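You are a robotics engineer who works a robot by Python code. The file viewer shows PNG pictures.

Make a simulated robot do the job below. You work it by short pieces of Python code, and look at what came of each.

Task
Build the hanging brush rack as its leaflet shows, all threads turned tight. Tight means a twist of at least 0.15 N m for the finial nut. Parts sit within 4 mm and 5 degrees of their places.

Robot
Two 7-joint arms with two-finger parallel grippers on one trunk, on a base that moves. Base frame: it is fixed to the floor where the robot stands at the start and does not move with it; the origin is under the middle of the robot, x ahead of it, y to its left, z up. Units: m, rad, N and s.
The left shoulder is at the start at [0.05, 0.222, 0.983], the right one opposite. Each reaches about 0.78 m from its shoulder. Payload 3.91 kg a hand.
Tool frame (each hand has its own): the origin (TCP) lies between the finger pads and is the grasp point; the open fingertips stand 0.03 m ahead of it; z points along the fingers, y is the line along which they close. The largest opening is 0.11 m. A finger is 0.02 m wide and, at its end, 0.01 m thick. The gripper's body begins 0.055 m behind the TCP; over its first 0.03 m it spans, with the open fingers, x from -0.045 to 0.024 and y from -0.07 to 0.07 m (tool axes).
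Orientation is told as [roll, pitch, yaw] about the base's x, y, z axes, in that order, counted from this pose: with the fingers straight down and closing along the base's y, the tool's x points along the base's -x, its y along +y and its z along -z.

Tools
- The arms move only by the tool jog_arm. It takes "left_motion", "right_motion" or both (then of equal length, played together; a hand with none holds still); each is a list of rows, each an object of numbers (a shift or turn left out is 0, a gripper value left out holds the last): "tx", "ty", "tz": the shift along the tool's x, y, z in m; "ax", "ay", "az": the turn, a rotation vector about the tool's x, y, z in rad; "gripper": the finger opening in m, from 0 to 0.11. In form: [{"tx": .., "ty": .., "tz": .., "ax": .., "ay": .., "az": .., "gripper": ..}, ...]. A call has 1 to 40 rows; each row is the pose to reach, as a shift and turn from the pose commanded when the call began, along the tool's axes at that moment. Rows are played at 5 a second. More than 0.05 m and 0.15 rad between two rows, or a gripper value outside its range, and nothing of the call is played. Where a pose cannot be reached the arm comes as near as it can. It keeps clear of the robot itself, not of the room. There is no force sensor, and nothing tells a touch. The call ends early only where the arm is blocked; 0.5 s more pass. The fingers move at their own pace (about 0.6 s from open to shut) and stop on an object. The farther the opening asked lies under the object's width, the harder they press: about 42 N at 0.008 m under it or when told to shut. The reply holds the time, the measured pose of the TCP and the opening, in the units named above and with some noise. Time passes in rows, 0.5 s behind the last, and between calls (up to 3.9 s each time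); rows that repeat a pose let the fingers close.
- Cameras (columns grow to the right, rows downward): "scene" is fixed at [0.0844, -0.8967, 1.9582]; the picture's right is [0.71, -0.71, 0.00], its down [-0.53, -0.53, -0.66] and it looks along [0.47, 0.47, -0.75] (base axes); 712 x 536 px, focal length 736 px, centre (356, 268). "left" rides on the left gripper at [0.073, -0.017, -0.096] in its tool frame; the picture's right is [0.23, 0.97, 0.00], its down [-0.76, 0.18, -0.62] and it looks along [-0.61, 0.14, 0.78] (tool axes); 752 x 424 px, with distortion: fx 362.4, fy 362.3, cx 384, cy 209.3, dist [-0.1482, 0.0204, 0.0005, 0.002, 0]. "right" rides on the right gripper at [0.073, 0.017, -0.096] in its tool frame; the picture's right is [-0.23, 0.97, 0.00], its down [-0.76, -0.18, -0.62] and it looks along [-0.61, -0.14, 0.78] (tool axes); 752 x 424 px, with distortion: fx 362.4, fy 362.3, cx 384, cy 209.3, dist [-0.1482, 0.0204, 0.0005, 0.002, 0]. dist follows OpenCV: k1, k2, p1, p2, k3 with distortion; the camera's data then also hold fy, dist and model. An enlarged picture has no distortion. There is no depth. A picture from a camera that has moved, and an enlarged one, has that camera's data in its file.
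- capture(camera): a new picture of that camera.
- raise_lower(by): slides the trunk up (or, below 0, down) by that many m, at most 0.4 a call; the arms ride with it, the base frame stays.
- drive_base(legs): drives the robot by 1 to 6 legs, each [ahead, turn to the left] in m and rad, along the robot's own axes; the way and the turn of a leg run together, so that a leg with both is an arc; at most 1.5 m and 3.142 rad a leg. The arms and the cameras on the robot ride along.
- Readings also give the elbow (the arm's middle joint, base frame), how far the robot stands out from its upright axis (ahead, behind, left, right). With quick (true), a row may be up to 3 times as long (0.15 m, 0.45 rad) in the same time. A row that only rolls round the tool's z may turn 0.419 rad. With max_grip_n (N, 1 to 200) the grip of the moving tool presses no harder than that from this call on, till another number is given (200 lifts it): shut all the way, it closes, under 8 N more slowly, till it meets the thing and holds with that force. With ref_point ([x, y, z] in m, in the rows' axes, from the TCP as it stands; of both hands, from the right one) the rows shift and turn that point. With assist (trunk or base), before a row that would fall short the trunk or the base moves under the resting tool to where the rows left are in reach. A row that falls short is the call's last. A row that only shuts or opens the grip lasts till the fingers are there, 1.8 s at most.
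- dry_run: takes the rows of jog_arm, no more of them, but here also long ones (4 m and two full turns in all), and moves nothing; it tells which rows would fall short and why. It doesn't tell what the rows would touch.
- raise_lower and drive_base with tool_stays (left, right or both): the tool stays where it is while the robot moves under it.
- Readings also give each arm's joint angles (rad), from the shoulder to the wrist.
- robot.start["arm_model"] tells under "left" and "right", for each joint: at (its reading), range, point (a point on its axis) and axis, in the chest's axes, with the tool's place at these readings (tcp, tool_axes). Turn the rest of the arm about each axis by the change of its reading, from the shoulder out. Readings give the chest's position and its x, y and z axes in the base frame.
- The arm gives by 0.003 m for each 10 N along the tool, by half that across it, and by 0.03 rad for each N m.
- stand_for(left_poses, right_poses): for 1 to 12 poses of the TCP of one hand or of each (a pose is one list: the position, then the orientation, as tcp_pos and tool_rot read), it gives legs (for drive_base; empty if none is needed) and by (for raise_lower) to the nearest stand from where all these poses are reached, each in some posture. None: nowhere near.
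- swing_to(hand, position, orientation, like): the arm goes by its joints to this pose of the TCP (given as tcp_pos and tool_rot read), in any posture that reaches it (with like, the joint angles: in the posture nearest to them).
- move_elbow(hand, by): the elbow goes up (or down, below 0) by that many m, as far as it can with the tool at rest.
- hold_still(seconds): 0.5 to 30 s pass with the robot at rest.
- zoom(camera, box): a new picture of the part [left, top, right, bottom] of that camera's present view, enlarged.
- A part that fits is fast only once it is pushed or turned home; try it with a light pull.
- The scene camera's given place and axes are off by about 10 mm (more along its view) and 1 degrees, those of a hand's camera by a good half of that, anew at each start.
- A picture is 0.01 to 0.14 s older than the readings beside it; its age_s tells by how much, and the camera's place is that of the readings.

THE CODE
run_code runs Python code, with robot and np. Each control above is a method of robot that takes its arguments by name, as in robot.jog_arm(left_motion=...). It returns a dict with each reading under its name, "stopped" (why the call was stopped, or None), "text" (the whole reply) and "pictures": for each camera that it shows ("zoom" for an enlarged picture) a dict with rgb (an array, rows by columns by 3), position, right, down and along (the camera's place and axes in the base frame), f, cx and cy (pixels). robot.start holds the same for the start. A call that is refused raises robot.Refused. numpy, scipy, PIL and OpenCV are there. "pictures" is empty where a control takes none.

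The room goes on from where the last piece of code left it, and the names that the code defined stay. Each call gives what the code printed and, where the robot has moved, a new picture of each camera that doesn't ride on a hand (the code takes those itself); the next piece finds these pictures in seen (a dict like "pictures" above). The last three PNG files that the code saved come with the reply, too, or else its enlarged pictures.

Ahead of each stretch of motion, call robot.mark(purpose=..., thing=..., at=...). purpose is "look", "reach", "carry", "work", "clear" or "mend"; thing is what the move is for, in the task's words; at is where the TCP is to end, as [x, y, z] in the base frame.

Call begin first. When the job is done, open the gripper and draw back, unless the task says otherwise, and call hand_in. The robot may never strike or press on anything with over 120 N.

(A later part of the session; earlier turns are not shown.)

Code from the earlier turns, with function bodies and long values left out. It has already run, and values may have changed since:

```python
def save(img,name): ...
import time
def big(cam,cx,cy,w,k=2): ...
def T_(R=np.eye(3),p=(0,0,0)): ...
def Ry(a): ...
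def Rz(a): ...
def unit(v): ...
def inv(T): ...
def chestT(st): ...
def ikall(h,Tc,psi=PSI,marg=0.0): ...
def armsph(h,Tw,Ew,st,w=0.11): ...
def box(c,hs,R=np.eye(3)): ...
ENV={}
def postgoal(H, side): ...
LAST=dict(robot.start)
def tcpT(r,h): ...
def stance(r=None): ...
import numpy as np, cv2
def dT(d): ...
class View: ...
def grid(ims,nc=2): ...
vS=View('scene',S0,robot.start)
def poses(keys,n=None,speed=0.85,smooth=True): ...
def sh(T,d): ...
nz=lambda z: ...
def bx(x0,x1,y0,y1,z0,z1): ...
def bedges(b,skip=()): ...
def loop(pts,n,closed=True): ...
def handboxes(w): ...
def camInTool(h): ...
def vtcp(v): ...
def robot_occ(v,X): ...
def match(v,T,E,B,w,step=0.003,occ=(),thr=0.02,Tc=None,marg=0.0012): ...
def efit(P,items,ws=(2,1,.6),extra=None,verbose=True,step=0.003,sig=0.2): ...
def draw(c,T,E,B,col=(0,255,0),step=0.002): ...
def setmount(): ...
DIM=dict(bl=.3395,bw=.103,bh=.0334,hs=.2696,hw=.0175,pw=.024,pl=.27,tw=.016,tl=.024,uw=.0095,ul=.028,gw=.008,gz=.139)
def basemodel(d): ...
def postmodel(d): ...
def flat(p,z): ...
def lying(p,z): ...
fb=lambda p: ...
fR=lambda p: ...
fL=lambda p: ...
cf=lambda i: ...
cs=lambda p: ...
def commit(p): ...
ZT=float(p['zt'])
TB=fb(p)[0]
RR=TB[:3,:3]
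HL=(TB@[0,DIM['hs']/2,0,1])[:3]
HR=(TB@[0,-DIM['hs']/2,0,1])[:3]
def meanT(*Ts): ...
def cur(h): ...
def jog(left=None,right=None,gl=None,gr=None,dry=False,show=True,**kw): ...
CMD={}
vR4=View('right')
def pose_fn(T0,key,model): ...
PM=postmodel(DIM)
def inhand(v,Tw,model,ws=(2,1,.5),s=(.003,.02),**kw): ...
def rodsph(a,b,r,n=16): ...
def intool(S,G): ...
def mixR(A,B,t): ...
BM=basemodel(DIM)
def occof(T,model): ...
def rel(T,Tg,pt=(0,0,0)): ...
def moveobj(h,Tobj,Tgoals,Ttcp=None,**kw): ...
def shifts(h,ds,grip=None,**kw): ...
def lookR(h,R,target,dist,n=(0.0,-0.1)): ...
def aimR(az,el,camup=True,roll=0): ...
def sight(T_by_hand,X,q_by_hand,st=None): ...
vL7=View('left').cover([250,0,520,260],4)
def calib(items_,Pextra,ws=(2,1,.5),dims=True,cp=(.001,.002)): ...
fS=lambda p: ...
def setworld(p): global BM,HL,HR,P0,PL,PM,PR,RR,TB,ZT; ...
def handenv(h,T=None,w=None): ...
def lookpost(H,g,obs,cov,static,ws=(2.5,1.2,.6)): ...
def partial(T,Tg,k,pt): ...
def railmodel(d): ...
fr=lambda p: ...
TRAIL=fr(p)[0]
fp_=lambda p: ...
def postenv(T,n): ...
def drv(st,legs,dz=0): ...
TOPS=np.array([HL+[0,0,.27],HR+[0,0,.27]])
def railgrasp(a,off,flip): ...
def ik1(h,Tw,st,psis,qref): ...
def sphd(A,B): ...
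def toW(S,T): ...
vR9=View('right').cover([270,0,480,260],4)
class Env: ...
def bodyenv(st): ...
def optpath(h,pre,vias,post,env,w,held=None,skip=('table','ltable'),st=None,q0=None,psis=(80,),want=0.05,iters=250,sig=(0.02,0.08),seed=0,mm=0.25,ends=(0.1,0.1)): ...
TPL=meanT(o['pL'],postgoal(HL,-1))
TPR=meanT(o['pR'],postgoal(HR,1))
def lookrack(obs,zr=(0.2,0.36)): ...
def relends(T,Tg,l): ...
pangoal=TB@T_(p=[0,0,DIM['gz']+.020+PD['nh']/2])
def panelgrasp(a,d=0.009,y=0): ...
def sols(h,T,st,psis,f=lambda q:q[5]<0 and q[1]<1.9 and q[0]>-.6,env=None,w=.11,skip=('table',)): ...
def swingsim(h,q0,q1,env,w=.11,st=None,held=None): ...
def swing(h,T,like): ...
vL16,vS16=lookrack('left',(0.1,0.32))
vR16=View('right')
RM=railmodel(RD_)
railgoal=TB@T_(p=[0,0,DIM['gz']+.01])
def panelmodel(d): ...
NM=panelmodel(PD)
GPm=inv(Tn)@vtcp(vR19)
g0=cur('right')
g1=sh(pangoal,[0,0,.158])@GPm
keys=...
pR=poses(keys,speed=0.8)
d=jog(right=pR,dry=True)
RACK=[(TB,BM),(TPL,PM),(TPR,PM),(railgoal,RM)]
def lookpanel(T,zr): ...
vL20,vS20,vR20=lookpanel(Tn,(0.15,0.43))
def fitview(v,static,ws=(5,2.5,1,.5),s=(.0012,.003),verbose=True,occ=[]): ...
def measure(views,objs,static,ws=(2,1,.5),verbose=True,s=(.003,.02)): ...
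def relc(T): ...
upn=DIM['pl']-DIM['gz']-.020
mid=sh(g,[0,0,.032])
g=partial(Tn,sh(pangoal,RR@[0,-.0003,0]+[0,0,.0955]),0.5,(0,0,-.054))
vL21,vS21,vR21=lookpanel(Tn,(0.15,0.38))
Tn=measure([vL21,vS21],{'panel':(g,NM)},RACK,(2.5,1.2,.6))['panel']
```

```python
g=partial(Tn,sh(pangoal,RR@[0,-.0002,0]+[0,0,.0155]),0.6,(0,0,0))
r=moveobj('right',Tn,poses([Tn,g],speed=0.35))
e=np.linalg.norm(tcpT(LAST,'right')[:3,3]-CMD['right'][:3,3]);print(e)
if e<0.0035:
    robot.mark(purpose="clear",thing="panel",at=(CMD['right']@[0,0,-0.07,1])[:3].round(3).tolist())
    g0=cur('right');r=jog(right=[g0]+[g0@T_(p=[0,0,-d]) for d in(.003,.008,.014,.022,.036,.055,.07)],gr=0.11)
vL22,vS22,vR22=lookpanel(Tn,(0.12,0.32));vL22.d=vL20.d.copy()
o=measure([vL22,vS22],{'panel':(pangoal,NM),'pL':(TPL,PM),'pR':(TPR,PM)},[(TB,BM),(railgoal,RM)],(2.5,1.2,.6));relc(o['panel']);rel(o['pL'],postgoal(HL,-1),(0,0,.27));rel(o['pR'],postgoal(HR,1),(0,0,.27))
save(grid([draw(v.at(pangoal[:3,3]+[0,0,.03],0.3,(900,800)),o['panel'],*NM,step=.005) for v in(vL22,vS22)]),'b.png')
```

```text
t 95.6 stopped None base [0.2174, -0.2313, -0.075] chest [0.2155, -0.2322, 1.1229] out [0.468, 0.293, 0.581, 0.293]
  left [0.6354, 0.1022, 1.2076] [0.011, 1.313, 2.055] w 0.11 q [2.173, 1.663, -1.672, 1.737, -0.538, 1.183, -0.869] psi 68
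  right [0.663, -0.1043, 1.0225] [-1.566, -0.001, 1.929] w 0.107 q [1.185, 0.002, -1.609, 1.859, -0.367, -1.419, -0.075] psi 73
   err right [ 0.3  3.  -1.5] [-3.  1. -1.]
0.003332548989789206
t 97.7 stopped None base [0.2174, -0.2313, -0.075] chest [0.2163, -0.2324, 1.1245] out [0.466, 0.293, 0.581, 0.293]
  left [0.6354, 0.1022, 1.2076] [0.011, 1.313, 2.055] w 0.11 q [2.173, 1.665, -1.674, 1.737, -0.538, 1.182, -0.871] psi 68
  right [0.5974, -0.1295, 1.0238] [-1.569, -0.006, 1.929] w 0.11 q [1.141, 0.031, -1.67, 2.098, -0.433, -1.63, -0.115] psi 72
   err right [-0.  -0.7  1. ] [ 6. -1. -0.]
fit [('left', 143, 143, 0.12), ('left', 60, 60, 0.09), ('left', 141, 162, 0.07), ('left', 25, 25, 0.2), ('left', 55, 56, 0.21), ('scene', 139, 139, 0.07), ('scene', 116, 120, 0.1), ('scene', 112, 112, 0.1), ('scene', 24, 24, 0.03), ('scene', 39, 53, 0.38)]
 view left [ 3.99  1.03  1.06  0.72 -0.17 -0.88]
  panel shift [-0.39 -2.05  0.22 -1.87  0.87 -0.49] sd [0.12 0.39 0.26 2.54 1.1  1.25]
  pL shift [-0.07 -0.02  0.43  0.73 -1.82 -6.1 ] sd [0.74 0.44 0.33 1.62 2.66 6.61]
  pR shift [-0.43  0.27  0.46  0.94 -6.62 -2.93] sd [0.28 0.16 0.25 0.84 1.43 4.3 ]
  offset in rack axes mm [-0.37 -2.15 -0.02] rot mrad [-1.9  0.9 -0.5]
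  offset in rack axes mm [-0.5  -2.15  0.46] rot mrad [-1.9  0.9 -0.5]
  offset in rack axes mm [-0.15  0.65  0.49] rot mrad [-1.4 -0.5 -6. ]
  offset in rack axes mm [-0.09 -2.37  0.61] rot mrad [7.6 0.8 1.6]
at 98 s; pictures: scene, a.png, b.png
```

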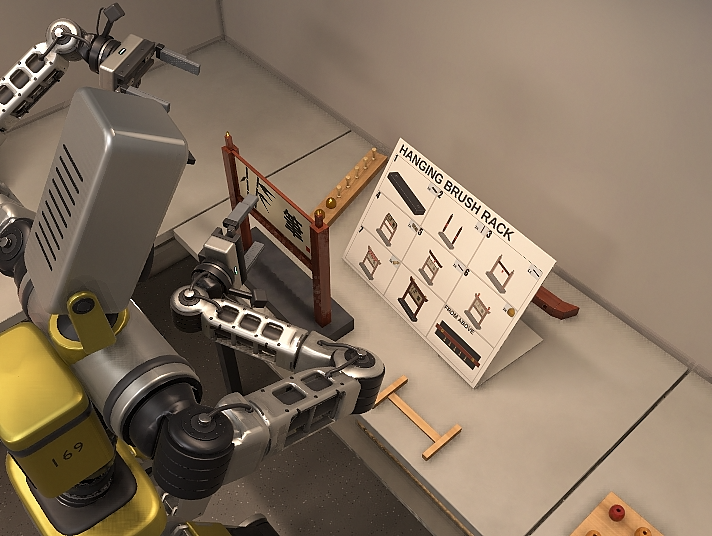

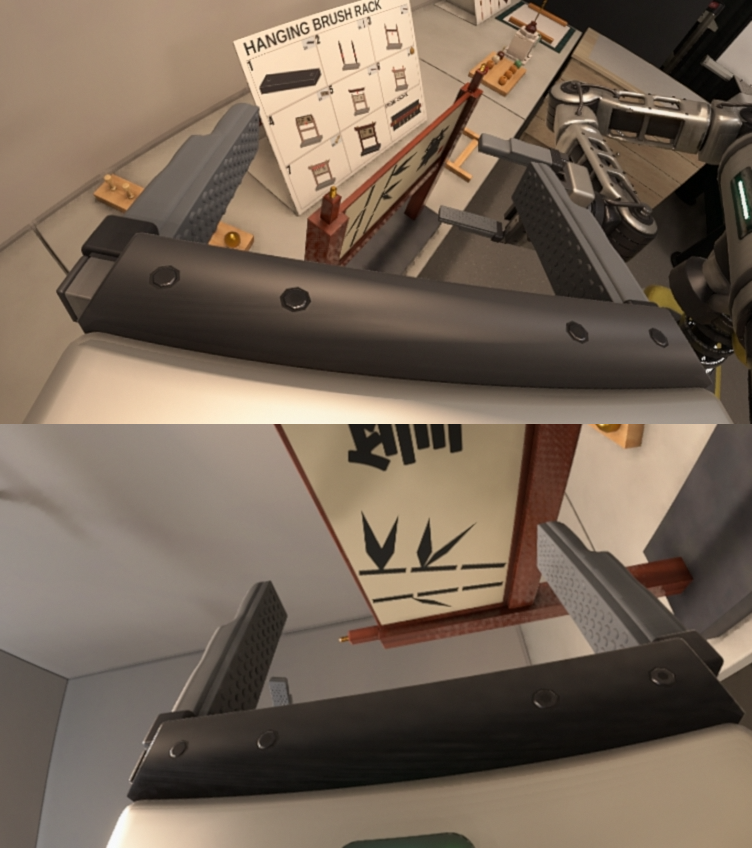

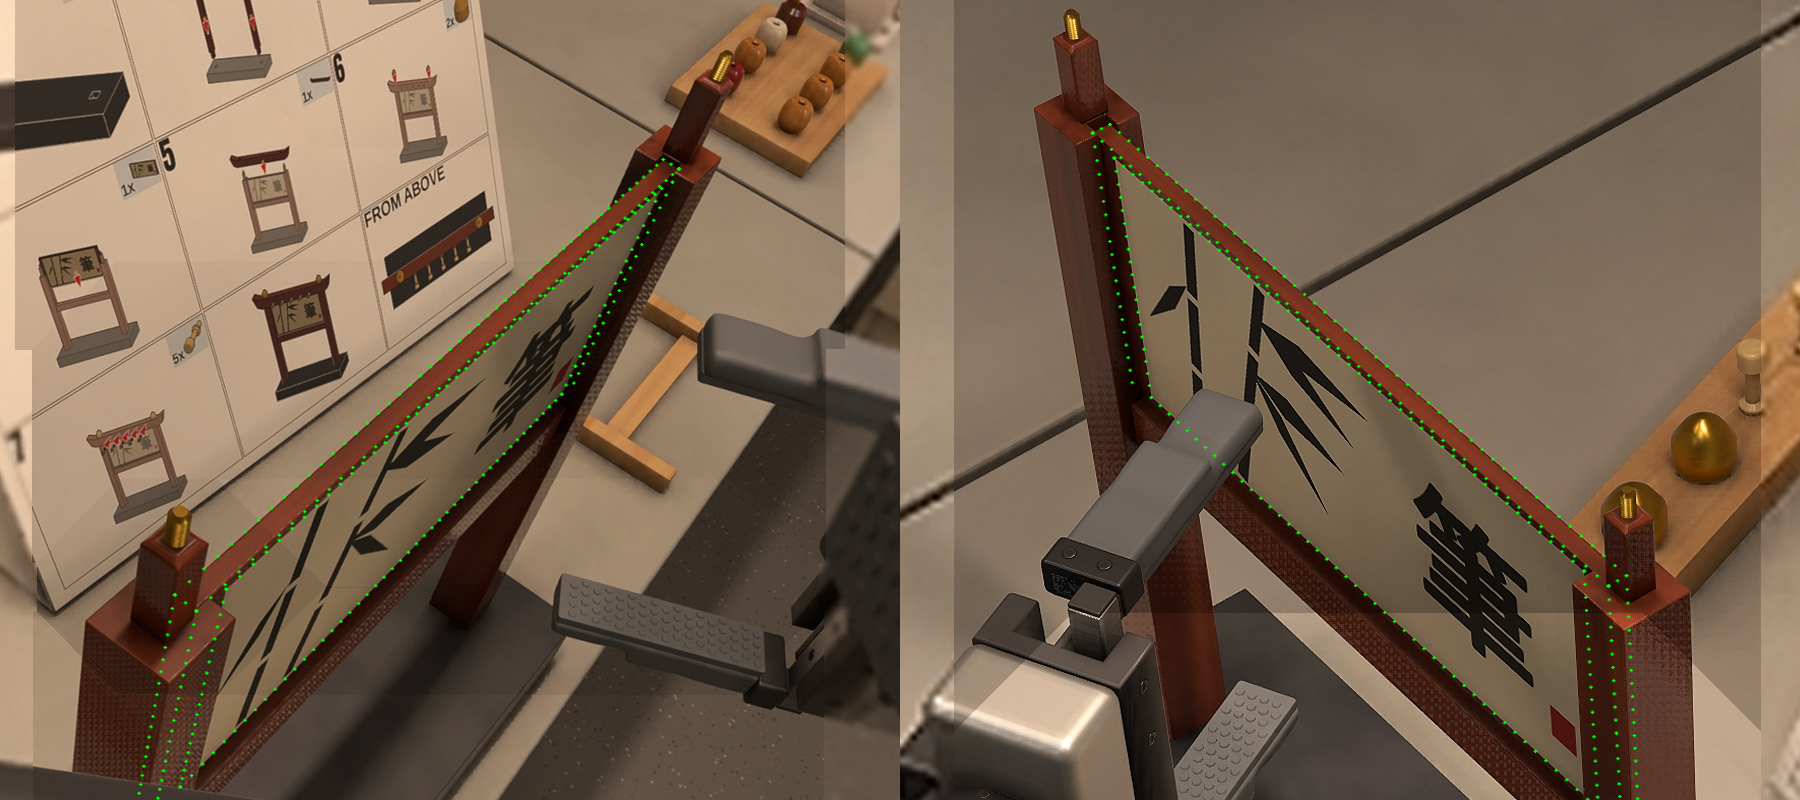

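```python
TPL2,TPR2,TPN2=o['pL'],o['pR'],o['panel']
BD=dict(mt=.0255,mh=.0295,ml=.155,m1y=.176,m1z=.0075,m2y=.190,m2z=.040,mw=.011)
def beammodel(d):
    t=d['mt']/2;l=d['ml'];h=d['mh'];b=bx(-t,t,-l,l,0,h);E=bedges(b,['+y','-y']);a=d['mw']/2
    for s in(1,-1):
        pr=np.array([[l,0],[d['m1y'],d['m1z']],[d['m2y'],d['m2z']],[l,h]])*[s,1];ns=[]
        for i in range(3):v=pr[i+1]-pr[i];ns.append(np.r_[0,unit([v[1],-v[0]])*s])
        for i in range(3):
            for sx in(1,-1):E.append(np.r_[sx*t,pr[i],sx*t,pr[i+1],sx,0,0,ns[i]])
        for i in(1,2):E.append(np.r_[-t,pr[i],t,pr[i],ns[i-1],ns[i]])
        y=s*DIM['hs']/2;E+=loop([(-a,y-a,0),(a,y-a,0),(a,y+a,0),(-a,y+a,0)],[0,0,-1])+loop([(-a,y-a,h),(a,y-a,h),(a,y+a,h),(-a,y+a,h)],[0,0,1])
    return E,[b,bx(-t,t,-.174,.174,.0085,.029)]
zb_=big('scene',560,305,59.3);vSb=View('scene').cover([515,270,600,340],6)
Q=np.array([vS.T()[:3,3]+(lambda d:d*(ZT+h-vS.T()[2,3])/d[2])(vS.ray(nz(zb_)(u-712,v-1072))[1]) for u,v,h in [(772,1218,.025),(993,1380,.025),(848,1106,.025),(1098,1290,.025),(962,1469,0),(722,1297,0),(1119,1427,.025),(1305,1374,.025),(1089,1517,0),(882,1357,.0125)]]);print(Q)
yaw=-0.058;o0=Q[9]+Rz(yaw)@[0,DIM['hs']/2,0]
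P={k:(v,.002) for k,v in BD.items()};P['r']=([Q[9][0],Q[9][1],yaw],[.003,.003,.03])
def fm(p): R=Rz(p['r'][2]);return (T_(R@Ry(np.pi/2),np.array([p['r'][0],p['r'][1],ZT+p['mt']/2])+R@[0,DIM['hs']/2,0]),*beammodel(p))
LEAF=[(ENV['leaf'][0],bx(-.002,.002,-.212,.212,-.155,.155))]
measure([vR4],{},[(TRAIL,RM)],(2,1,.5),verbose=False)
p,sd,M=efit(P,[(vSb,fm,None,LEAF),(vR4,fm,None,LEAF),(vR9,fm,None,LEAF)],(2.5,1.2,.6));print({k:np.round(v*1e3,2) for k,v in p.items()},sd['r'])
BD.update({k:float(p[k]) for k in BD});MM=beammodel(BD);TBEAM=fm(p)[0];print(TBEAM[:3,3])
X=(TBEAM@[0,-.12,.015,1])[:3]
save(np.vstack([grid([draw(vSb.at(X,0.2,(900,600)),TBEAM,*MM),draw(vR4.at(X,0.2,(900,600)),TBEAM,*MM)]),draw(vR9.at(X+[0,.05,0],0.17,(1800,500)),TBEAM,*MM).im]),'a.png')
```

```text
[[ 1.0293 -0.4929  0.7856]
 [ 1.0262 -0.5403  0.7856]
 [ 1.0595 -0.4876  0.7856]
 [ 1.0553 -0.5419  0.7856]
 [ 1.0264 -0.54    0.7606]
 [ 1.0287 -0.4884  0.7606]
 [ 1.0327 -0.5613  0.7856]
 [ 1.0644 -0.5773  0.7856]
 [ 1.0329 -0.5614  0.7606]
 [ 1.0272 -0.52    0.7731]]
fit [('scene', 90, 90, 0.11), ('right', 9, 9, 0.33), ('right', 41, 43, 0.22)]
{'mt': np.float64(25.81), 'mh': np.float64(29.27), 'ml': np.float64(155.81), 'm1y': np.float64(175.89), 'm1z': np.float64(8.82), 'm2y': np.float64(188.85), 'm2z': np.float64(41.83), 'mw': np.float64(10.49), 'r': array([1027.07, -520.1 ,  -78.51])} [0.0003 0.0002 0.0087]
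[ 1.0376 -0.3856  0.7735]
at 98 s; pictures: a.png
```

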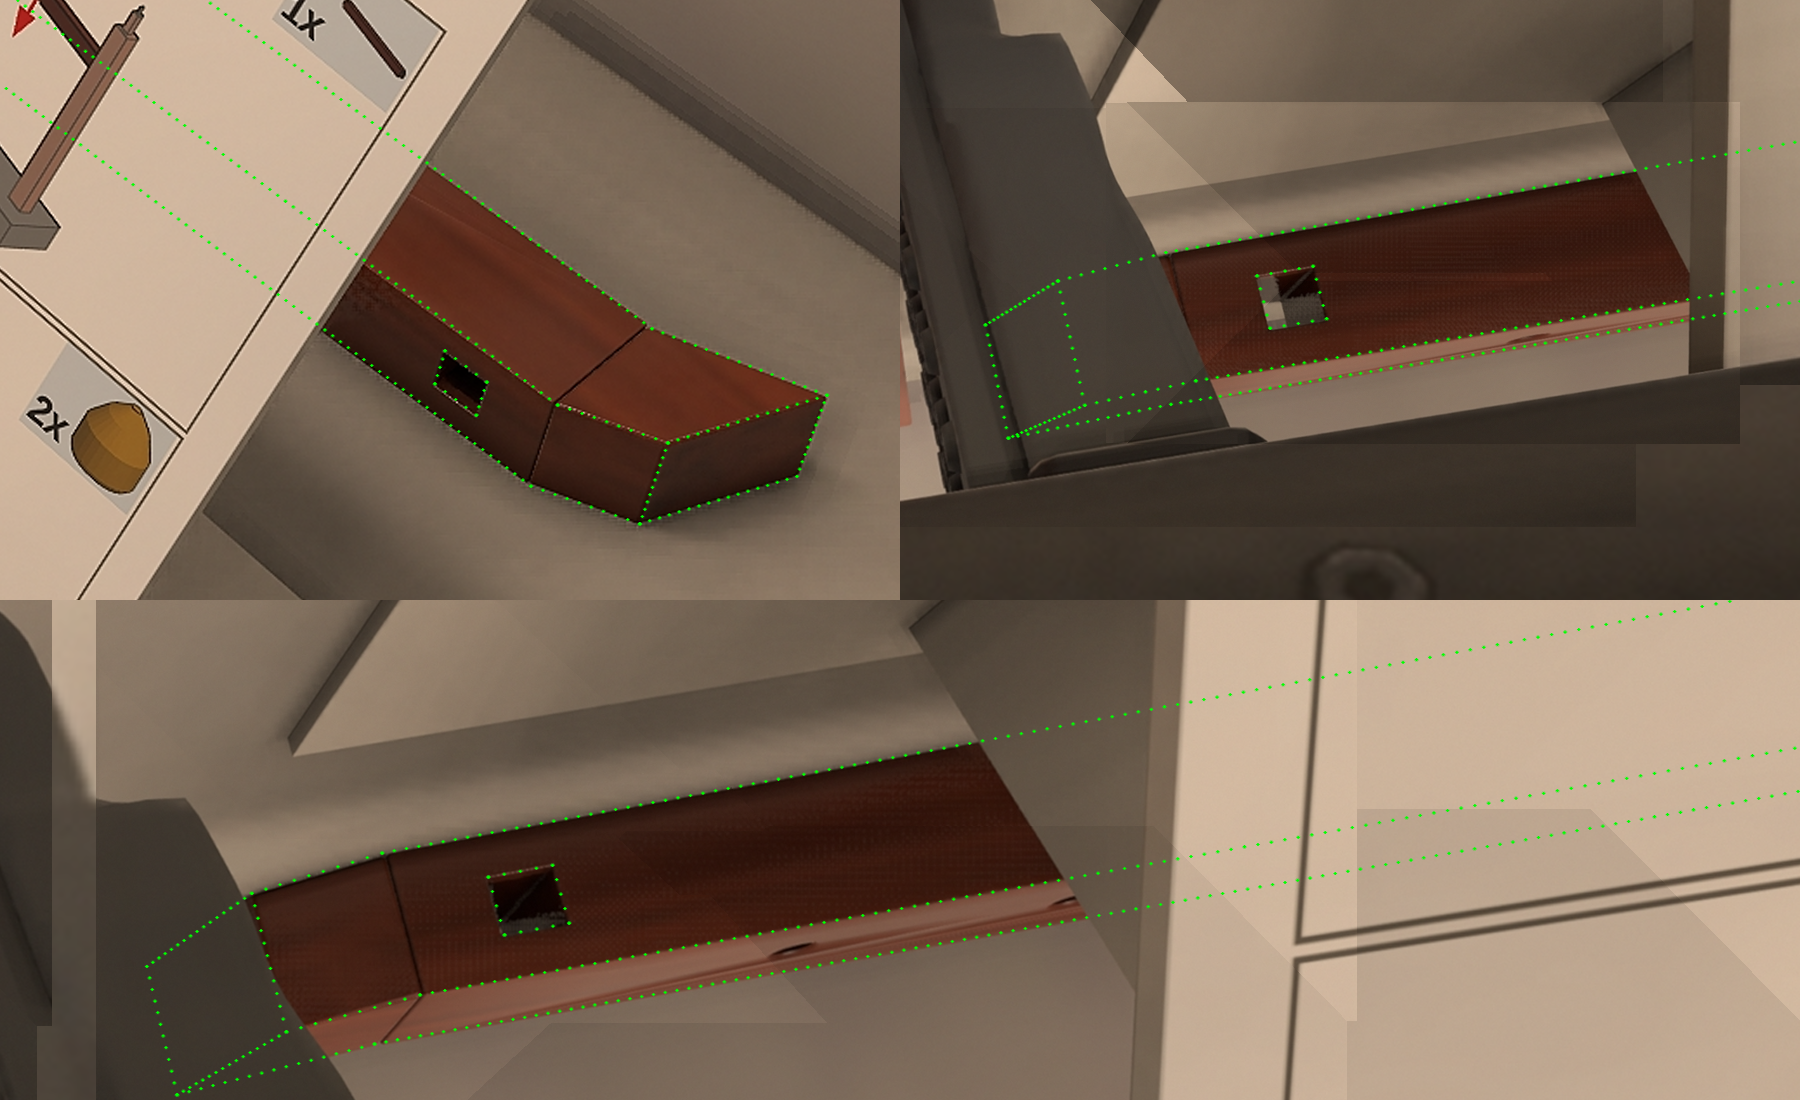

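```python
vL22.cover([200,0,450,230],4)
c1=vL22.crop(vL22.b2n([290,130])[0],1300,(900,800),0.7);c2=vR9.crop(vR9.b2n([620,170])[0],800,(900,800),0.7)
c3=vR16.crop(vR16.b2n([90,140])[0],700,(900,600),0.8);c4=vL7.crop(vL7.b2n([90,140])[0],1200,(900,600),0.7)
save(np.vstack([grid([c1,c2]),grid([c3,c4])]),'a.png')
def onzv(v,n,z): o,d=v.ray(n);return o+d*(z-o[2])/d[2]
cb=vSb.at(X,0.2,(900,600));print('wall strip',[onzv(vSb,cb.n(*q),ZT) for q in[(527,15),(899,270),(580,0),(899,218)]],'plate corner',onzv(vSb,cb.n(203,513),ZT))
c9=vR9.at(X+[0,.05,0],0.17,(1800,500));print('plate',onzv(vR9,c9.n(295,155),ZT+.003),onzv(vR9,c9.n(922,53),ZT+.003),onzv(vR9,c9.n(908,28),ZT+.003))
print([onzv(vS,vS.b2n(q)[0],ZT) for q in[(351,131),(690,370),(612,315)]])
```

```text
wall strip [array([ 1.1289, -0.4691,  0.7606]), array([ 1.1243, -0.5625,  0.7606]), array([ 1.1402, -0.4746,  0.7606]), array([ 1.1361, -0.555 ,  0.7606])] plate corner [ 0.9743 -0.4988  0.7606]
plate [ 0.9622 -0.5648  0.7636] [ 0.9766 -0.4759  0.7636] [ 0.9653 -0.4821  0.7636]
[array([1.1697, 0.1818, 0.7606]), array([ 1.1043, -0.8086,  0.7606]), array([ 1.1162, -0.6282,  0.7606])]
at 98 s; pictures: a.png
```

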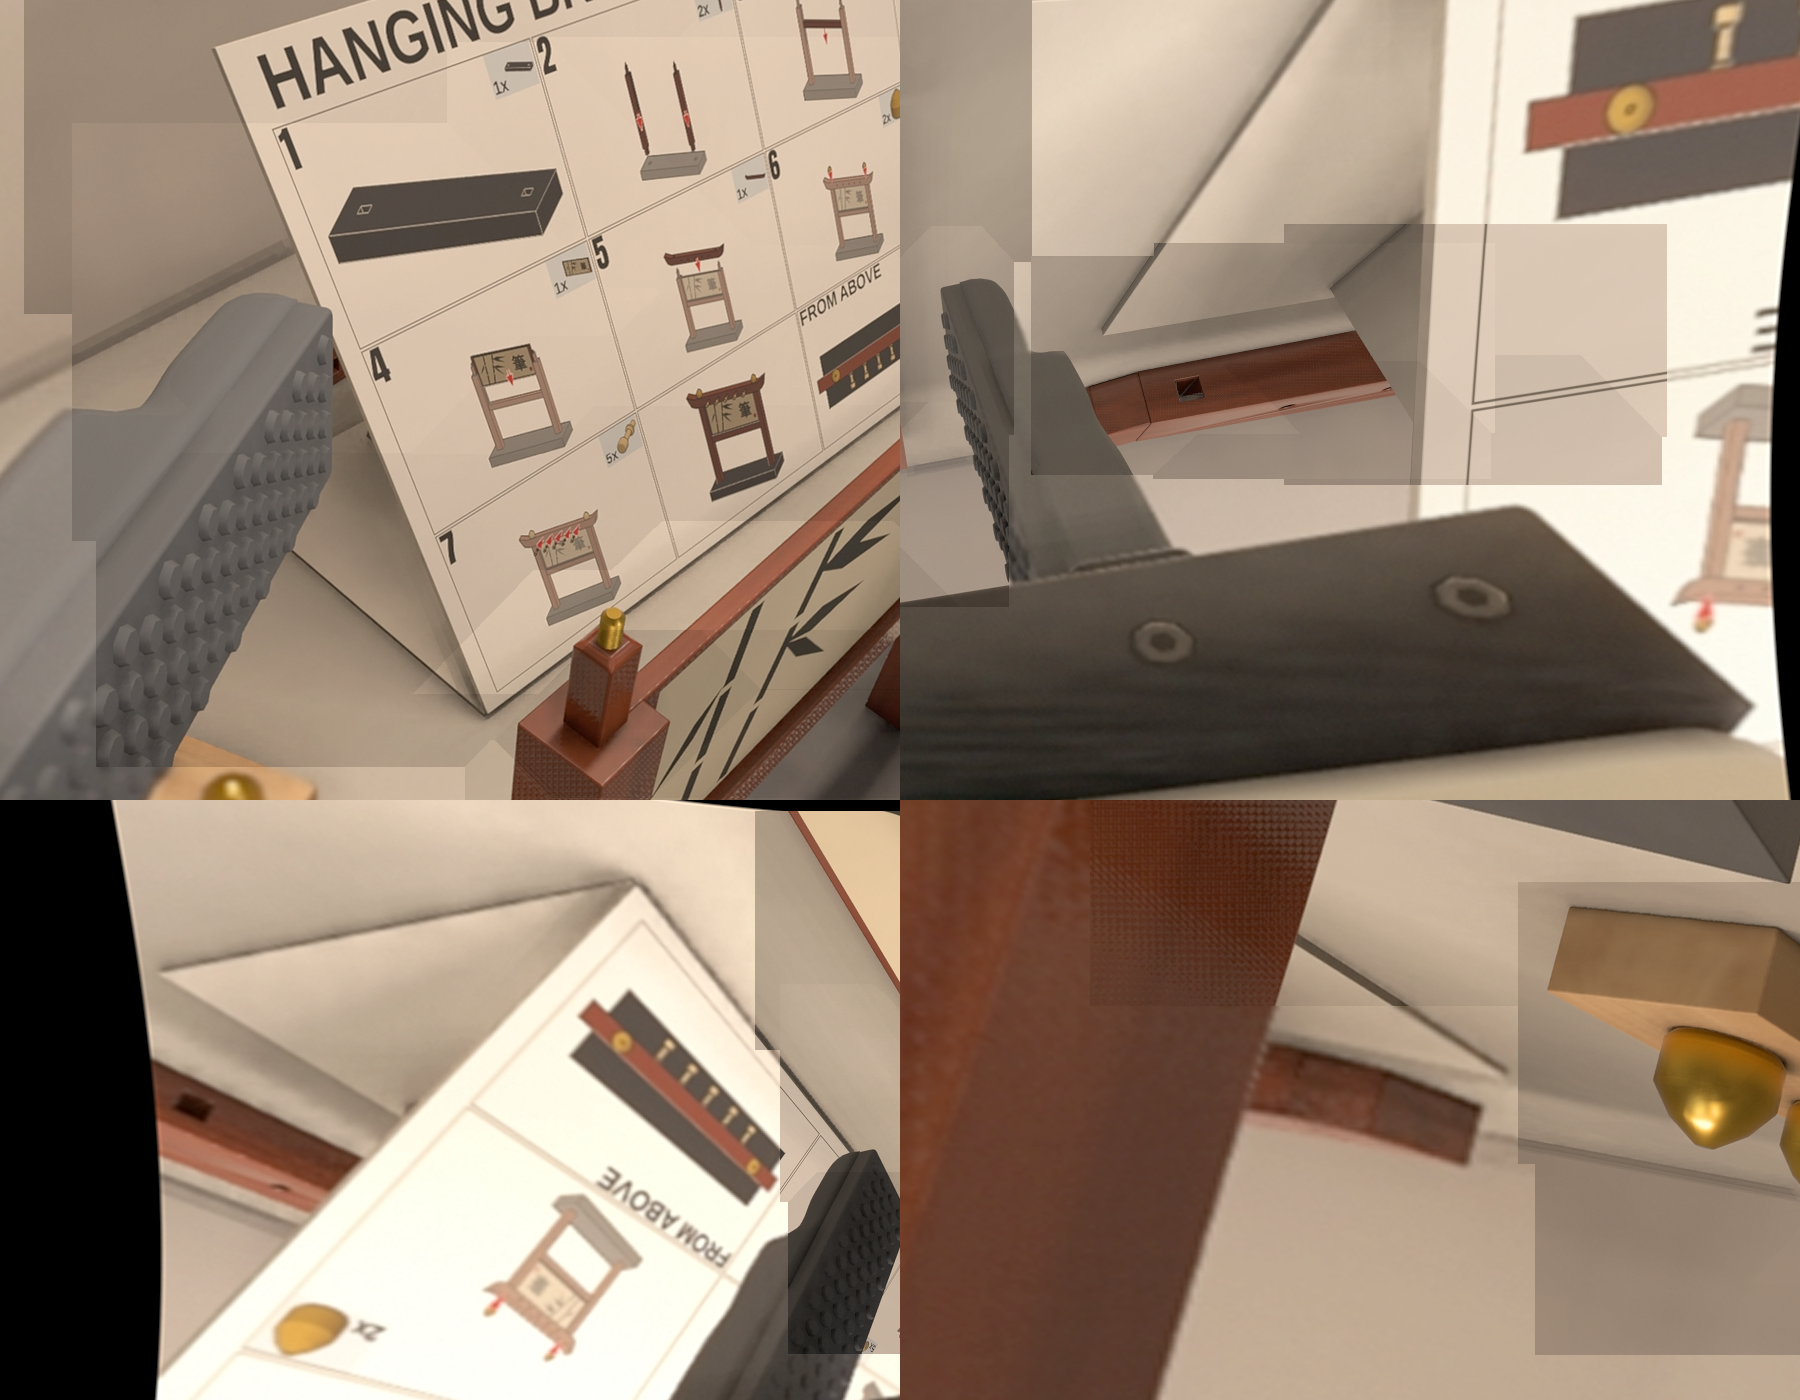

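```python
for z in(1.42,1.48,1.54):print(z,[(inv(chestT(stance()))@np.r_[onzv(vS,vS.b2n(q)[0],z),1])[:3].round(3).tolist() for q in[(83,88),(150,98),(188,150),(110,130)]])
ENV['wall']=box([1.137+0.1,-0.385,1.2],[0.1,2,1],Rz(-0.066))
RL=Rz(-0.143);fl=np.array([0.7706+.002,-0.5273-.009,ZT])+RL@[0,.209,0]
a_,b_=np.array([.185,0,0]),np.array([.10,0,.175]);d_=unit(b_-a_)
ENV['prop']=box(fl+RL@(a_+b_)/2,[.003,.13,.097],RL@np.stack([np.cross([0,1,0],d_),[0,1,0],d_],1))
ENV['panel']=(pangoal,np.array([.003,.129,.054]));ENV['batten']=box([.65,-.497,ZT+.007],[.045,.09,.007],Rz(-.068))
def beamgrasp(a,off,sg=-1):
    z=np.array([np.cos(a),np.sin(a),0]);x=sg*np.array([-np.sin(a),np.cos(a),0]);dx=BD['mt']/2-.0035-.03*np.cos(a)-.008*np.sin(a)
    return T_(np.stack([x,np.cross(z,x),z],1),[dx,-off+dx*np.tan(a),BD['mh']/2])
beamgoal=TB@T_(p=[0,0,DIM['pl']+.0003])
EV=Env(ENV,('table','ltable','wall'));res=[]
def evalpose(h,T,st,psis,w,f=lambda q:q[5]<0 and q[1]<1.9):
    C=chestT(st);o=[(-1,-1,None,None)]
    for ps,q,E,m in ikall(h,inv(C)@T,np.radians(psis)):
        if f(q):o.append((EV.d(armsph(h,T,(C@np.r_[E,1])[:3],st,w)),min(m,q[3]-.35),round(np.degrees(ps)),q.round(2)))
    return o
t=time.time()
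for sx in(0.27,0.29):
 for sy in(-0.36,-0.42,-0.48,-0.54):
  for shd in(0.5,0.7,0.9):
   for sz in(1.03,1.125):
    st=(sx,sy,shd,sz)
    for a in(0.45,0.6,0.72):
     for off in(0.03,0.06,0.09):
      G=beamgrasp(a,off);A=max(evalpose('right',TBEAM@G,st,[55,70,85],.05),key=lambda r:min(r[0]*8,r[1]))
      if A[0]<0.01:continue
      B=max(evalpose('right',sh(beamgoal,[0,0,.05])@G,st,[55,70,85],.03),key=lambda r:min(r[0]*8,r[1]));B2=max(evalpose('right',sh(beamgoal,[0,0,.014])@G,st,[55,70,85],.03),key=lambda r:min(r[0]*8,r[1]))
      res.append((min(A[0]*8,A[1]),st,a,off,A,B,B2))
print(time.time()-t);res.sort(key=lambda r:-r[0])
for r in res[:28]:print(r[1:4],'pick %.3f %.2f'%r[4][:2],r[4][2:],'place %.3f %.2f'%r[5][:2],r[5][2:],'%.3f'%r[6][0])
```

```text
1.42 [[0.168, 0.129, 0.295], [0.22, 0.056, 0.295], [0.201, -0.059, 0.295], [0.152, 0.032, 0.295]]
1.48 [[0.14, 0.039, 0.355], [0.186, -0.026, 0.355], [0.169, -0.128, 0.355], [0.125, -0.047, 0.355]]
1.54 [[0.111, -0.051, 0.416], [0.151, -0.107, 0.416], [0.136, -0.197, 0.416], [0.098, -0.126, 0.416]]
0.5079846382141113
((0.27, -0.54, 0.9, 1.03), 0.72, 0.09) pick 0.037 0.30 (55, array([ 0.86,  1.03, -0.4 ,  0.65,  1.62, -1.34, -1.26])) place 0.016 0.10 (55, array([ 1.25,  0.2 , -0.9 ,  2.05, -0.3 , -1.9 , -0.72])) 0.001
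((0.29, -0.42, 0.9, 1.03), 0.72, 0.09) pick 0.037 0.44 (70, array([ 0.35,  1.26, -0.11,  0.79,  1.89, -1.37, -1.38])) place -1.000 -1.00 (None, None) -1.000
((0.29, -0.48, 0.9, 1.03), 0.72, 0.09) pick 0.037 0.51 (55, array([ 0.48,  1.11, -0.03,  0.86,  1.62, -1.4 , -1.24])) place -1.000 -1.00 (None, None) -1.000
((0.29, -0.54, 0.9, 1.03), 0.72, 0.09) pick 0.037 0.52 (55, array([ 0.65,  1.05, -0.22,  0.87,  1.59, -1.33, -1.14])) place 0.016 0.05 (55, array([ 1.26,  0.15, -0.92,  2.05, -0.35, -1.95, -0.73])) 0.001
((0.27, -0.54, 0.9, 1.03), 0.6, 0.09) pick 0.037 0.30 (70, array([ 1.04,  1.08, -0.81,  0.65,  1.75, -1.3 , -1.19])) place 0.020 0.03 (55, array([ 1.27,  0.13, -0.93,  1.96, -0.42, -1.98, -0.73])) 0.001
((0.29, -0.48, 0.9, 1.03), 0.6, 0.09) pick 0.037 0.53 (70, array([ 0.64,  1.22, -0.41,  0.88,  1.74, -1.33, -1.17])) place -1.000 -1.00 (None, None) -1.000
((0.29, -0.54, 0.9, 1.03), 0.6, 0.09) pick 0.037 0.52 (55, array([ 0.75,  1.05, -0.31,  0.87,  1.48, -1.38, -1.07])) place -1.000 -1.00 (None, None) -1.000
((0.27, -0.48, 0.9, 1.03), 0.72, 0.09) pick 0.037 0.29 (55, array([ 0.74,  1.1 , -0.25,  0.64,  1.64, -1.41, -1.35])) place -1.000 -1.00 (None, None) 0.001
((0.29, -0.54, 0.9, 1.03), 0.72, 0.06) pick 0.035 0.48 (55, array([ 0.76,  1.01, -0.33,  0.83,  1.58, -1.3 , -1.12])) place 0.036 0.13 (55, array([ 1.28,  0.11, -0.94,  1.93, -0.35, -1.88, -0.69])) 0.001
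((0.29, -0.48, 0.9, 1.03), 0.72, 0.06) pick 0.035 0.50 (85, array([ 0.86,  1.27, -0.87,  0.85,  2.1 , -1.16, -1.26])) place -1.000 -1.00 (None, None) 0.001
((0.29, -0.54, 0.9, 1.125), 0.6, 0.09) pick 0.035 0.27 (70, array([ 0.78,  0.99, -0.63,  0.62,  1.73, -1.16, -1.29])) place 0.020 0.03 (55, array([ 1.07,  0.17, -1.1 ,  2.02, -0.58, -1.97, -0.57])) 0.001
((0.29, -0.48, 0.7, 1.03), 0.6, 0.09) pick 0.033 0.26 (85, array([ 1.29,  0.95, -1.3 ,  0.61,  2.02, -1.24, -1.27])) place -1.000 -1.00 (None, None) 0.001
((0.29, -0.48, 0.7, 1.03), 0.72, 0.09) pick 0.037 0.26 (55, array([ 1.03,  0.88, -0.59,  0.61,  1.63, -1.37, -1.31])) place 0.016 0.07 (55, array([ 1.25,  0.06, -0.94,  2.13, -0.29, -1.94, -0.74])) 0.001
((0.27, -0.54, 0.9, 1.03), 0.72, 0.06) pick 0.031 0.24 (70, array([ 1.05,  1.03, -0.82,  0.59,  1.87, -1.23, -1.26])) place 0.036 0.17 (55, array([ 1.27,  0.16, -0.92,  1.93, -0.31, -1.83, -0.68])) 0.001
((0.29, -0.54, 0.9, 1.125), 0.72, 0.09) pick 0.037 0.24 (55, array([ 0.67,  0.92, -0.28,  0.59,  1.62, -1.21, -1.4 ])) place 0.016 0.13 (55, array([ 1.05,  0.24, -1.08,  2.11, -0.5 , -1.88, -0.57])) 0.001
((0.29, -0.54, 0.9, 1.03), 0.6, 0.06) pick 0.029 0.47 (70, array([ 0.97,  1.08, -0.76,  0.82,  1.71, -1.25, -1.06])) place 0.037 0.06 (55, array([ 1.29,  0.04, -0.96,  1.84, -0.45, -1.95, -0.7 ])) 0.001
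((0.29, -0.54, 0.9, 1.03), 0.45, 0.09) pick 0.028 0.49 (70, array([ 1.  ,  1.11, -0.77,  0.84,  1.58, -1.35, -1.  ])) place -1.000 -1.00 (None, None) -1.000
((0.29, -0.48, 0.9, 1.125), 0.72, 0.09) pick 0.033 0.23 (55, array([ 0.56,  0.98, -0.14,  0.58,  1.63, -1.28, -1.49])) place 0.016 0.02 (55, array([ 0.99,  0.34, -1.06,  2.35, -0.52, -1.99, -0.63])) 0.001
((0.27, -0.48, 0.9, 1.03), 0.6, 0.09) pick 0.027 0.32 (85, array([ 1.08,  1.22, -1.06,  0.67,  2.02, -1.27, -1.31])) place -1.000 -1.00 (None, None) -1.000
((0.29, -0.42, 0.7, 1.03), 0.72, 0.09) pick 0.030 0.21 (55, array([ 0.99,  0.96, -0.52,  0.56,  1.65, -1.44, -1.42])) place -1.000 -1.00 (None, None) -1.000
((0.29, -0.54, 0.7, 1.03), 0.72, 0.09) pick 0.037 0.21 (55, array([ 1.12,  0.78, -0.69,  0.56,  1.62, -1.3 , -1.25])) place 0.016 0.20 (55, array([ 1.28, -0.04, -0.98,  1.89, -0.31, -1.81, -0.67])) 0.001
((0.29, -0.48, 0.7, 1.03), 0.72, 0.06) pick 0.025 0.21 (85, array([ 1.27,  0.9 , -1.29,  0.56,  2.14, -1.2 , -1.34])) place 0.036 0.14 (55, array([ 1.27,  0.02, -0.96,  2.01, -0.29, -1.87, -0.7 ])) 0.001
((0.29, -0.42, 0.9, 1.03), 0.6, 0.09) pick 0.024 0.48 (85, array([ 0.59,  1.37, -0.58,  0.83,  2.01, -1.29, -1.33])) place -1.000 -1.00 (None, None) -1.000
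((0.29, -0.48, 0.9, 1.125), 0.6, 0.09) pick 0.023 0.29 (85, array([ 0.73,  1.13, -0.8 ,  0.64,  2.  , -1.14, -1.41])) place -1.000 -1.00 (None, None) -1.000
((0.29, -0.54, 0.9, 1.03), 0.72, 0.03) pick 0.023 0.42 (70, array([ 0.97,  1.04, -0.78,  0.77,  1.82, -1.17, -1.12])) place 0.032 0.20 (55, array([ 1.3 ,  0.07, -0.95,  1.8 , -0.35, -1.8 , -0.66])) 0.001
((0.27, -0.42, 0.9, 1.03), 0.72, 0.09) pick 0.023 0.18 (85, array([ 0.89,  1.28, -0.87,  0.53,  2.17, -1.35, -1.53])) place -1.000 -1.00 (None, None) -1.000
((0.29, -0.54, 0.7, 1.03), 0.6, 0.09) pick 0.037 0.18 (55, array([ 1.18,  0.74, -0.74,  0.53,  1.5 , -1.34, -1.19])) place 0.020 0.12 (55, array([ 1.3 , -0.11, -1.  ,  1.8 , -0.42, -1.89, -0.67])) 0.001
((0.29, -0.54, 0.9, 1.125), 0.72, 0.06) pick 0.023 0.17 (70, array([ 0.83,  0.93, -0.69,  0.52,  1.88, -1.11, -1.4 ])) place 0.036 0.19 (55, array([ 1.07,  0.2 , -1.08,  1.99, -0.49, -1.82, -0.53])) 0.001
at 98 s; pictures: none, as the robot has not moved
```

```python
import inspect,os
import types
G=globals()
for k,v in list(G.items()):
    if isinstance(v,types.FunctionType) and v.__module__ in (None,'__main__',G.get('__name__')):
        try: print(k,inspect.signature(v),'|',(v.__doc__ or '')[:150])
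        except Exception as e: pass
print({k:(np.round(b[0][:3,3],3).tolist(),np.round(b[1],3).tolist(),round(float(np.arctan2(b[0][1,0],b[0][0,0])),3)) for k,b in ENV.items()})
print(BD,MM[1])
print({k:v for k,v in LAST.items() if k not in('pictures','text')})
```

```text
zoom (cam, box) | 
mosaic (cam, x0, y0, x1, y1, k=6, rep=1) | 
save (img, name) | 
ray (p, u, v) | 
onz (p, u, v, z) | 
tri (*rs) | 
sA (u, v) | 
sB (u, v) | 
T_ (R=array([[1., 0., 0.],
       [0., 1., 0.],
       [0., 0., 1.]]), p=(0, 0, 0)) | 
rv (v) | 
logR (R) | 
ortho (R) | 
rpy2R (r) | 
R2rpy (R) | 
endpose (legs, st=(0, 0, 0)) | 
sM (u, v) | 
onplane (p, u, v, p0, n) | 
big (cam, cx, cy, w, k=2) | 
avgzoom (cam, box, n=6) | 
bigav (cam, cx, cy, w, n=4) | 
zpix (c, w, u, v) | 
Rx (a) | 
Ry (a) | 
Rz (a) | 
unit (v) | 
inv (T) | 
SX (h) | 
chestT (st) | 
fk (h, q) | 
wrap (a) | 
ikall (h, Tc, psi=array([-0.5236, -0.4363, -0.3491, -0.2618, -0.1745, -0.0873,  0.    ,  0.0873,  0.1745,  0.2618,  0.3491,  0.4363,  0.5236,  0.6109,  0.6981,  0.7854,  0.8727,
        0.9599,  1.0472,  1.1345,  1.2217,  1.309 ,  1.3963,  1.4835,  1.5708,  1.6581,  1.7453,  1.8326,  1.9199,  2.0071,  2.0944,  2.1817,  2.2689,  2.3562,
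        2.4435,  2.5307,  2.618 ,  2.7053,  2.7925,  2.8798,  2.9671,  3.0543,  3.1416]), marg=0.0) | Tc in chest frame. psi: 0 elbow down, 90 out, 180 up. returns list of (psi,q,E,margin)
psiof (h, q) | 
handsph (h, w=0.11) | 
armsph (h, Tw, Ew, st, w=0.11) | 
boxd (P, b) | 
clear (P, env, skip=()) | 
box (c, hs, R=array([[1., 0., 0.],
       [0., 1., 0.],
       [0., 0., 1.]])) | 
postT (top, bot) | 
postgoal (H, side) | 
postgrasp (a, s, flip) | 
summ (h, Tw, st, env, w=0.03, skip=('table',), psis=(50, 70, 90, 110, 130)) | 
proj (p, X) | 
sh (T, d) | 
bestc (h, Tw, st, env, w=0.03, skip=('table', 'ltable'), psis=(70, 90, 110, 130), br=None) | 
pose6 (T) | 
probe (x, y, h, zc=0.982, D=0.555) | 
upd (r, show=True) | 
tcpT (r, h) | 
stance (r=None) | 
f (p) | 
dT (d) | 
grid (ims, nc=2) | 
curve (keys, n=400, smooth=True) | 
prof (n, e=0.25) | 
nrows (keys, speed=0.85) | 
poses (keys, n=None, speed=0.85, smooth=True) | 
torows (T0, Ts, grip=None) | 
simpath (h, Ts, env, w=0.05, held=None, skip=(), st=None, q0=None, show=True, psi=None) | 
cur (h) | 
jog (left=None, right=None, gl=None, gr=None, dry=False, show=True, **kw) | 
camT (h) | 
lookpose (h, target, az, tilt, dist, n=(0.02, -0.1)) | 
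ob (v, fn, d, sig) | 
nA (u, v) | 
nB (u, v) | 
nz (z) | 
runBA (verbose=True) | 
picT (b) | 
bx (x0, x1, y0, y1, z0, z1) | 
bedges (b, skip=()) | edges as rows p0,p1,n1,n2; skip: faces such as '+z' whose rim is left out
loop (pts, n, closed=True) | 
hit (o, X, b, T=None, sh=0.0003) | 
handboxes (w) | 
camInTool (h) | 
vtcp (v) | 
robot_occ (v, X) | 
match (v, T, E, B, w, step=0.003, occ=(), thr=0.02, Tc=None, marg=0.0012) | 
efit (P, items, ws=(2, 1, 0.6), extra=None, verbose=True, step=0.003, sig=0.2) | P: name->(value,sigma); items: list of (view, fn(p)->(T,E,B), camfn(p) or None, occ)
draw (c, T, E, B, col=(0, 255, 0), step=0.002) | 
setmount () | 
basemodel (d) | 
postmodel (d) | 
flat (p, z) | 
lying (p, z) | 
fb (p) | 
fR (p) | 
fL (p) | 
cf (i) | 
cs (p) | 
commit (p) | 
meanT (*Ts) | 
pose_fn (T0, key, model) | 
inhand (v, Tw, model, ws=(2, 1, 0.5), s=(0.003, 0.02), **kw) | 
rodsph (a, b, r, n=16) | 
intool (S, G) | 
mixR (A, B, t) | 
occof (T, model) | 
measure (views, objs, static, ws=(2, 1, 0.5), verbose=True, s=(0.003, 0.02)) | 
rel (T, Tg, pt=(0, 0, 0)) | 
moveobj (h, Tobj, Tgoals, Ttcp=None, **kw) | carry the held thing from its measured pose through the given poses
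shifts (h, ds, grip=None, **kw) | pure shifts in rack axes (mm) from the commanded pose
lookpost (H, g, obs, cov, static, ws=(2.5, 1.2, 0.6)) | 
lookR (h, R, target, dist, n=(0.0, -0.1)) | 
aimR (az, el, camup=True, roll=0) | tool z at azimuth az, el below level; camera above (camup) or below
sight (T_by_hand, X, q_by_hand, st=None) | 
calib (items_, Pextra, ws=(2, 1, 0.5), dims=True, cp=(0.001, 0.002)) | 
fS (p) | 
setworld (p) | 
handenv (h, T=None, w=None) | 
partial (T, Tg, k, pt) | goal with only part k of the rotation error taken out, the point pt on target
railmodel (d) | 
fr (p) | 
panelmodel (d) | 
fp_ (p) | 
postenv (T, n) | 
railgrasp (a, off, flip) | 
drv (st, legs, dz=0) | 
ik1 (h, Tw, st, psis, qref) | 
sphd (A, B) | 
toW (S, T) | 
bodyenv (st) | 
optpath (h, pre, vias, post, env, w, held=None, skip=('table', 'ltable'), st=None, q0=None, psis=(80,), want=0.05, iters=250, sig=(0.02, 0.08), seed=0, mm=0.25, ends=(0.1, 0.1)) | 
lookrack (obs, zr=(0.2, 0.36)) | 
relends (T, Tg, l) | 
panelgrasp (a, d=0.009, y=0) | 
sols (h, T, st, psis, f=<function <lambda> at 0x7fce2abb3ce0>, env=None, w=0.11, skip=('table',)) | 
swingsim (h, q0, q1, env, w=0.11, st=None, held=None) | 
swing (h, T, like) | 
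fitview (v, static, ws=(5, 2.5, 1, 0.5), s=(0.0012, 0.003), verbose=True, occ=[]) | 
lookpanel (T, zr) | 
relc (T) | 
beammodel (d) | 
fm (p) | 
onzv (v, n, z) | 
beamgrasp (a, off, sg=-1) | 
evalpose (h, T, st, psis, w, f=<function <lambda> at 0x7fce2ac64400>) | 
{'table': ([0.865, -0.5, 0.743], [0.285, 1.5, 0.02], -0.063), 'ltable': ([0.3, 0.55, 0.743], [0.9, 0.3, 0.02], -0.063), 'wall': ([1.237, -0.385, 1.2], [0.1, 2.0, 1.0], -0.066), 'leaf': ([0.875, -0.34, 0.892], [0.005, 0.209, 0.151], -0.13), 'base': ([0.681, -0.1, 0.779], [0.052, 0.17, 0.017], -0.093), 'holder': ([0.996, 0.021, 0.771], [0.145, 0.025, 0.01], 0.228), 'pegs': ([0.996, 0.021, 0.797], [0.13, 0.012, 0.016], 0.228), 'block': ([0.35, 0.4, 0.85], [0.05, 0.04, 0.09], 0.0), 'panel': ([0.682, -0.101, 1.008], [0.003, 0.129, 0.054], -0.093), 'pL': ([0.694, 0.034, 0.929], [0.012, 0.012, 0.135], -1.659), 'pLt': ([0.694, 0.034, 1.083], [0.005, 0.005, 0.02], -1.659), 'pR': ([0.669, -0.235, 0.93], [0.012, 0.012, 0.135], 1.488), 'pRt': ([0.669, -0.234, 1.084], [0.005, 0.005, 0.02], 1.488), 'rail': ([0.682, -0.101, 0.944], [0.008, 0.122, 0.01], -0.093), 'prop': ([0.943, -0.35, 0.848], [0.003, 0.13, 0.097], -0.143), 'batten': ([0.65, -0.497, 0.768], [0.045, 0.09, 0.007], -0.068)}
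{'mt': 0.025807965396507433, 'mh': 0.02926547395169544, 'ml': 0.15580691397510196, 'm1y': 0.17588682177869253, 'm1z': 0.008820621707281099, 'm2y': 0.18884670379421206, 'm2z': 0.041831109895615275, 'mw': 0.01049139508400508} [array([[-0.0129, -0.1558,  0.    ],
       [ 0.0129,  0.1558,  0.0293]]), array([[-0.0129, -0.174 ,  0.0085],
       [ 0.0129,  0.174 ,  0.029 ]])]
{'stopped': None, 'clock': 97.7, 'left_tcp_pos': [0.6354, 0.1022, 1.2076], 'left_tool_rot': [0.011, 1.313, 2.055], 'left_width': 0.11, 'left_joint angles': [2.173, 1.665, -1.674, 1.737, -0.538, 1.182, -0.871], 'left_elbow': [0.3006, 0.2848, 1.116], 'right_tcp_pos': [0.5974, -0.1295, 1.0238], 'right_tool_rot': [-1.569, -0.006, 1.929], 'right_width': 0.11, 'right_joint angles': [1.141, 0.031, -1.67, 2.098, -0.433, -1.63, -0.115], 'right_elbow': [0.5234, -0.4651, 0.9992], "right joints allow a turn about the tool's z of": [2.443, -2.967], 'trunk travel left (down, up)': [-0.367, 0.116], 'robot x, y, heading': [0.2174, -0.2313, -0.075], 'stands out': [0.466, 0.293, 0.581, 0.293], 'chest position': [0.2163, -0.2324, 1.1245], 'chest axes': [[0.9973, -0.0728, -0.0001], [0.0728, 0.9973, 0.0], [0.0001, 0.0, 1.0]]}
at 98 s; pictures: none, as the robot has not moved
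```

```python
vS2=View('scene').cover([150,100,620,480],3)
c=vS2.at([0.85,-0.2,0.85],0.85,(1200,900))
save(c.im,'s0')
print(os.listdir('/workdir/pics')[:200])
```

```text
Traceback (most recent call last):
  File "code87", line 3, in <module>
    save(c.im,'s0')
    ~~~~^^^^^^^^^^^
  File "code4", line 5, in save
    def save(img,name): Image.fromarray(img['rgb'] if isinstance(img,dict) else img).save(name)
                        ~~~~~~~~~~~~~~~~~~~~~~~~~~~~~~~~~~~~~~~~~~~~~~~~~~~~~~~~~~~~~~~~~^^^^^^
ValueError: unknown file extension:
at 98 s; pictures: 808_zoom.png, 809_zoom.png, 810_zoom.png
```

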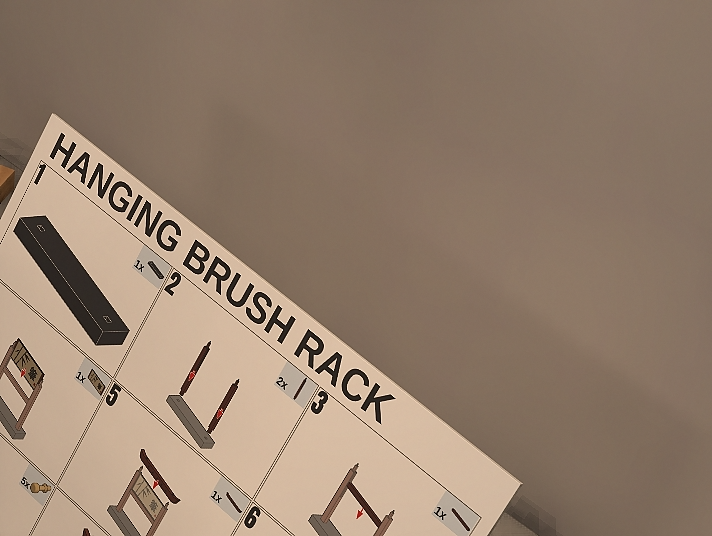

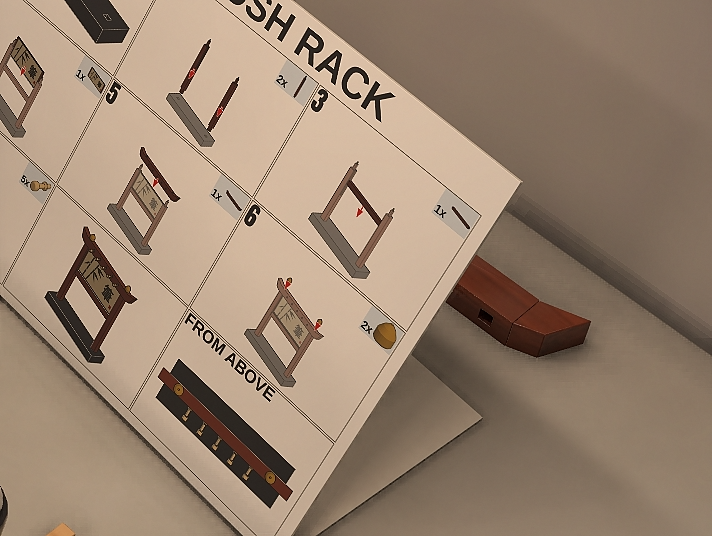

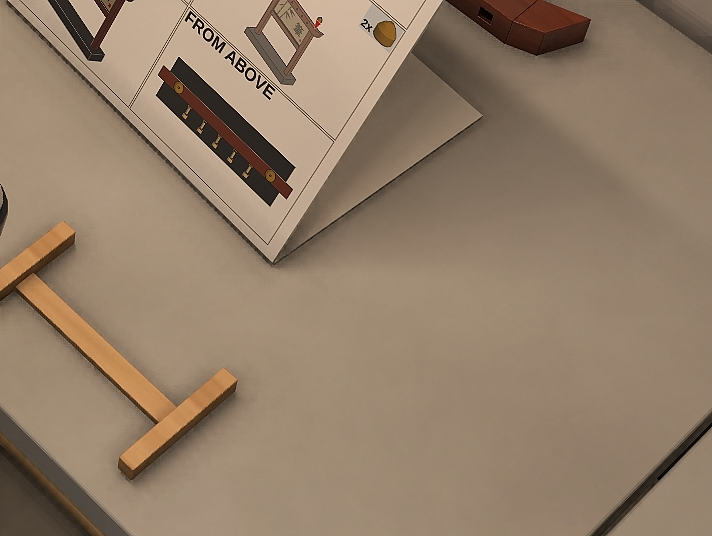

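```python
save(cv2.resize(vS2.base['rgb'],None,fx=1.7,fy=1.7,interpolation=cv2.INTER_CUBIC),'s0.png')
vS2.around((TBEAM@np.array([[0,-.2,0,1],[0,-.1,0.05,1]]).T).T[:,:3],6)
c=vS2.at((TBEAM@[0,-.15,0.02,1])[:3],0.15,(1000,700));draw(c,TBEAM,*MM)
save(c.im,'s1.png')
print(TBEAM)
print(beamgrasp(0.7,0.06))
print(beamgoal)
```

```text
[[ 0.      0.0784  0.9969  1.0376]
 [-0.      0.9969 -0.0784 -0.3856]
 [-1.      0.      0.      0.7735]
 [ 0.      0.      0.      1.    ]]
[[ 0.6442  0.      0.7648 -0.0187]
 [-0.7648  0.      0.6442 -0.0757]
 [-0.     -1.      0.      0.0146]
 [ 0.      0.      0.      1.    ]]
[[ 0.9957  0.0929  0.      0.6816]
 [-0.0929  0.9957  0.     -0.1008]
 [ 0.      0.      1.      1.064 ]
 [ 0.      0.      0.      1.    ]]
at 98 s; pictures: s0.png, s1.png
```

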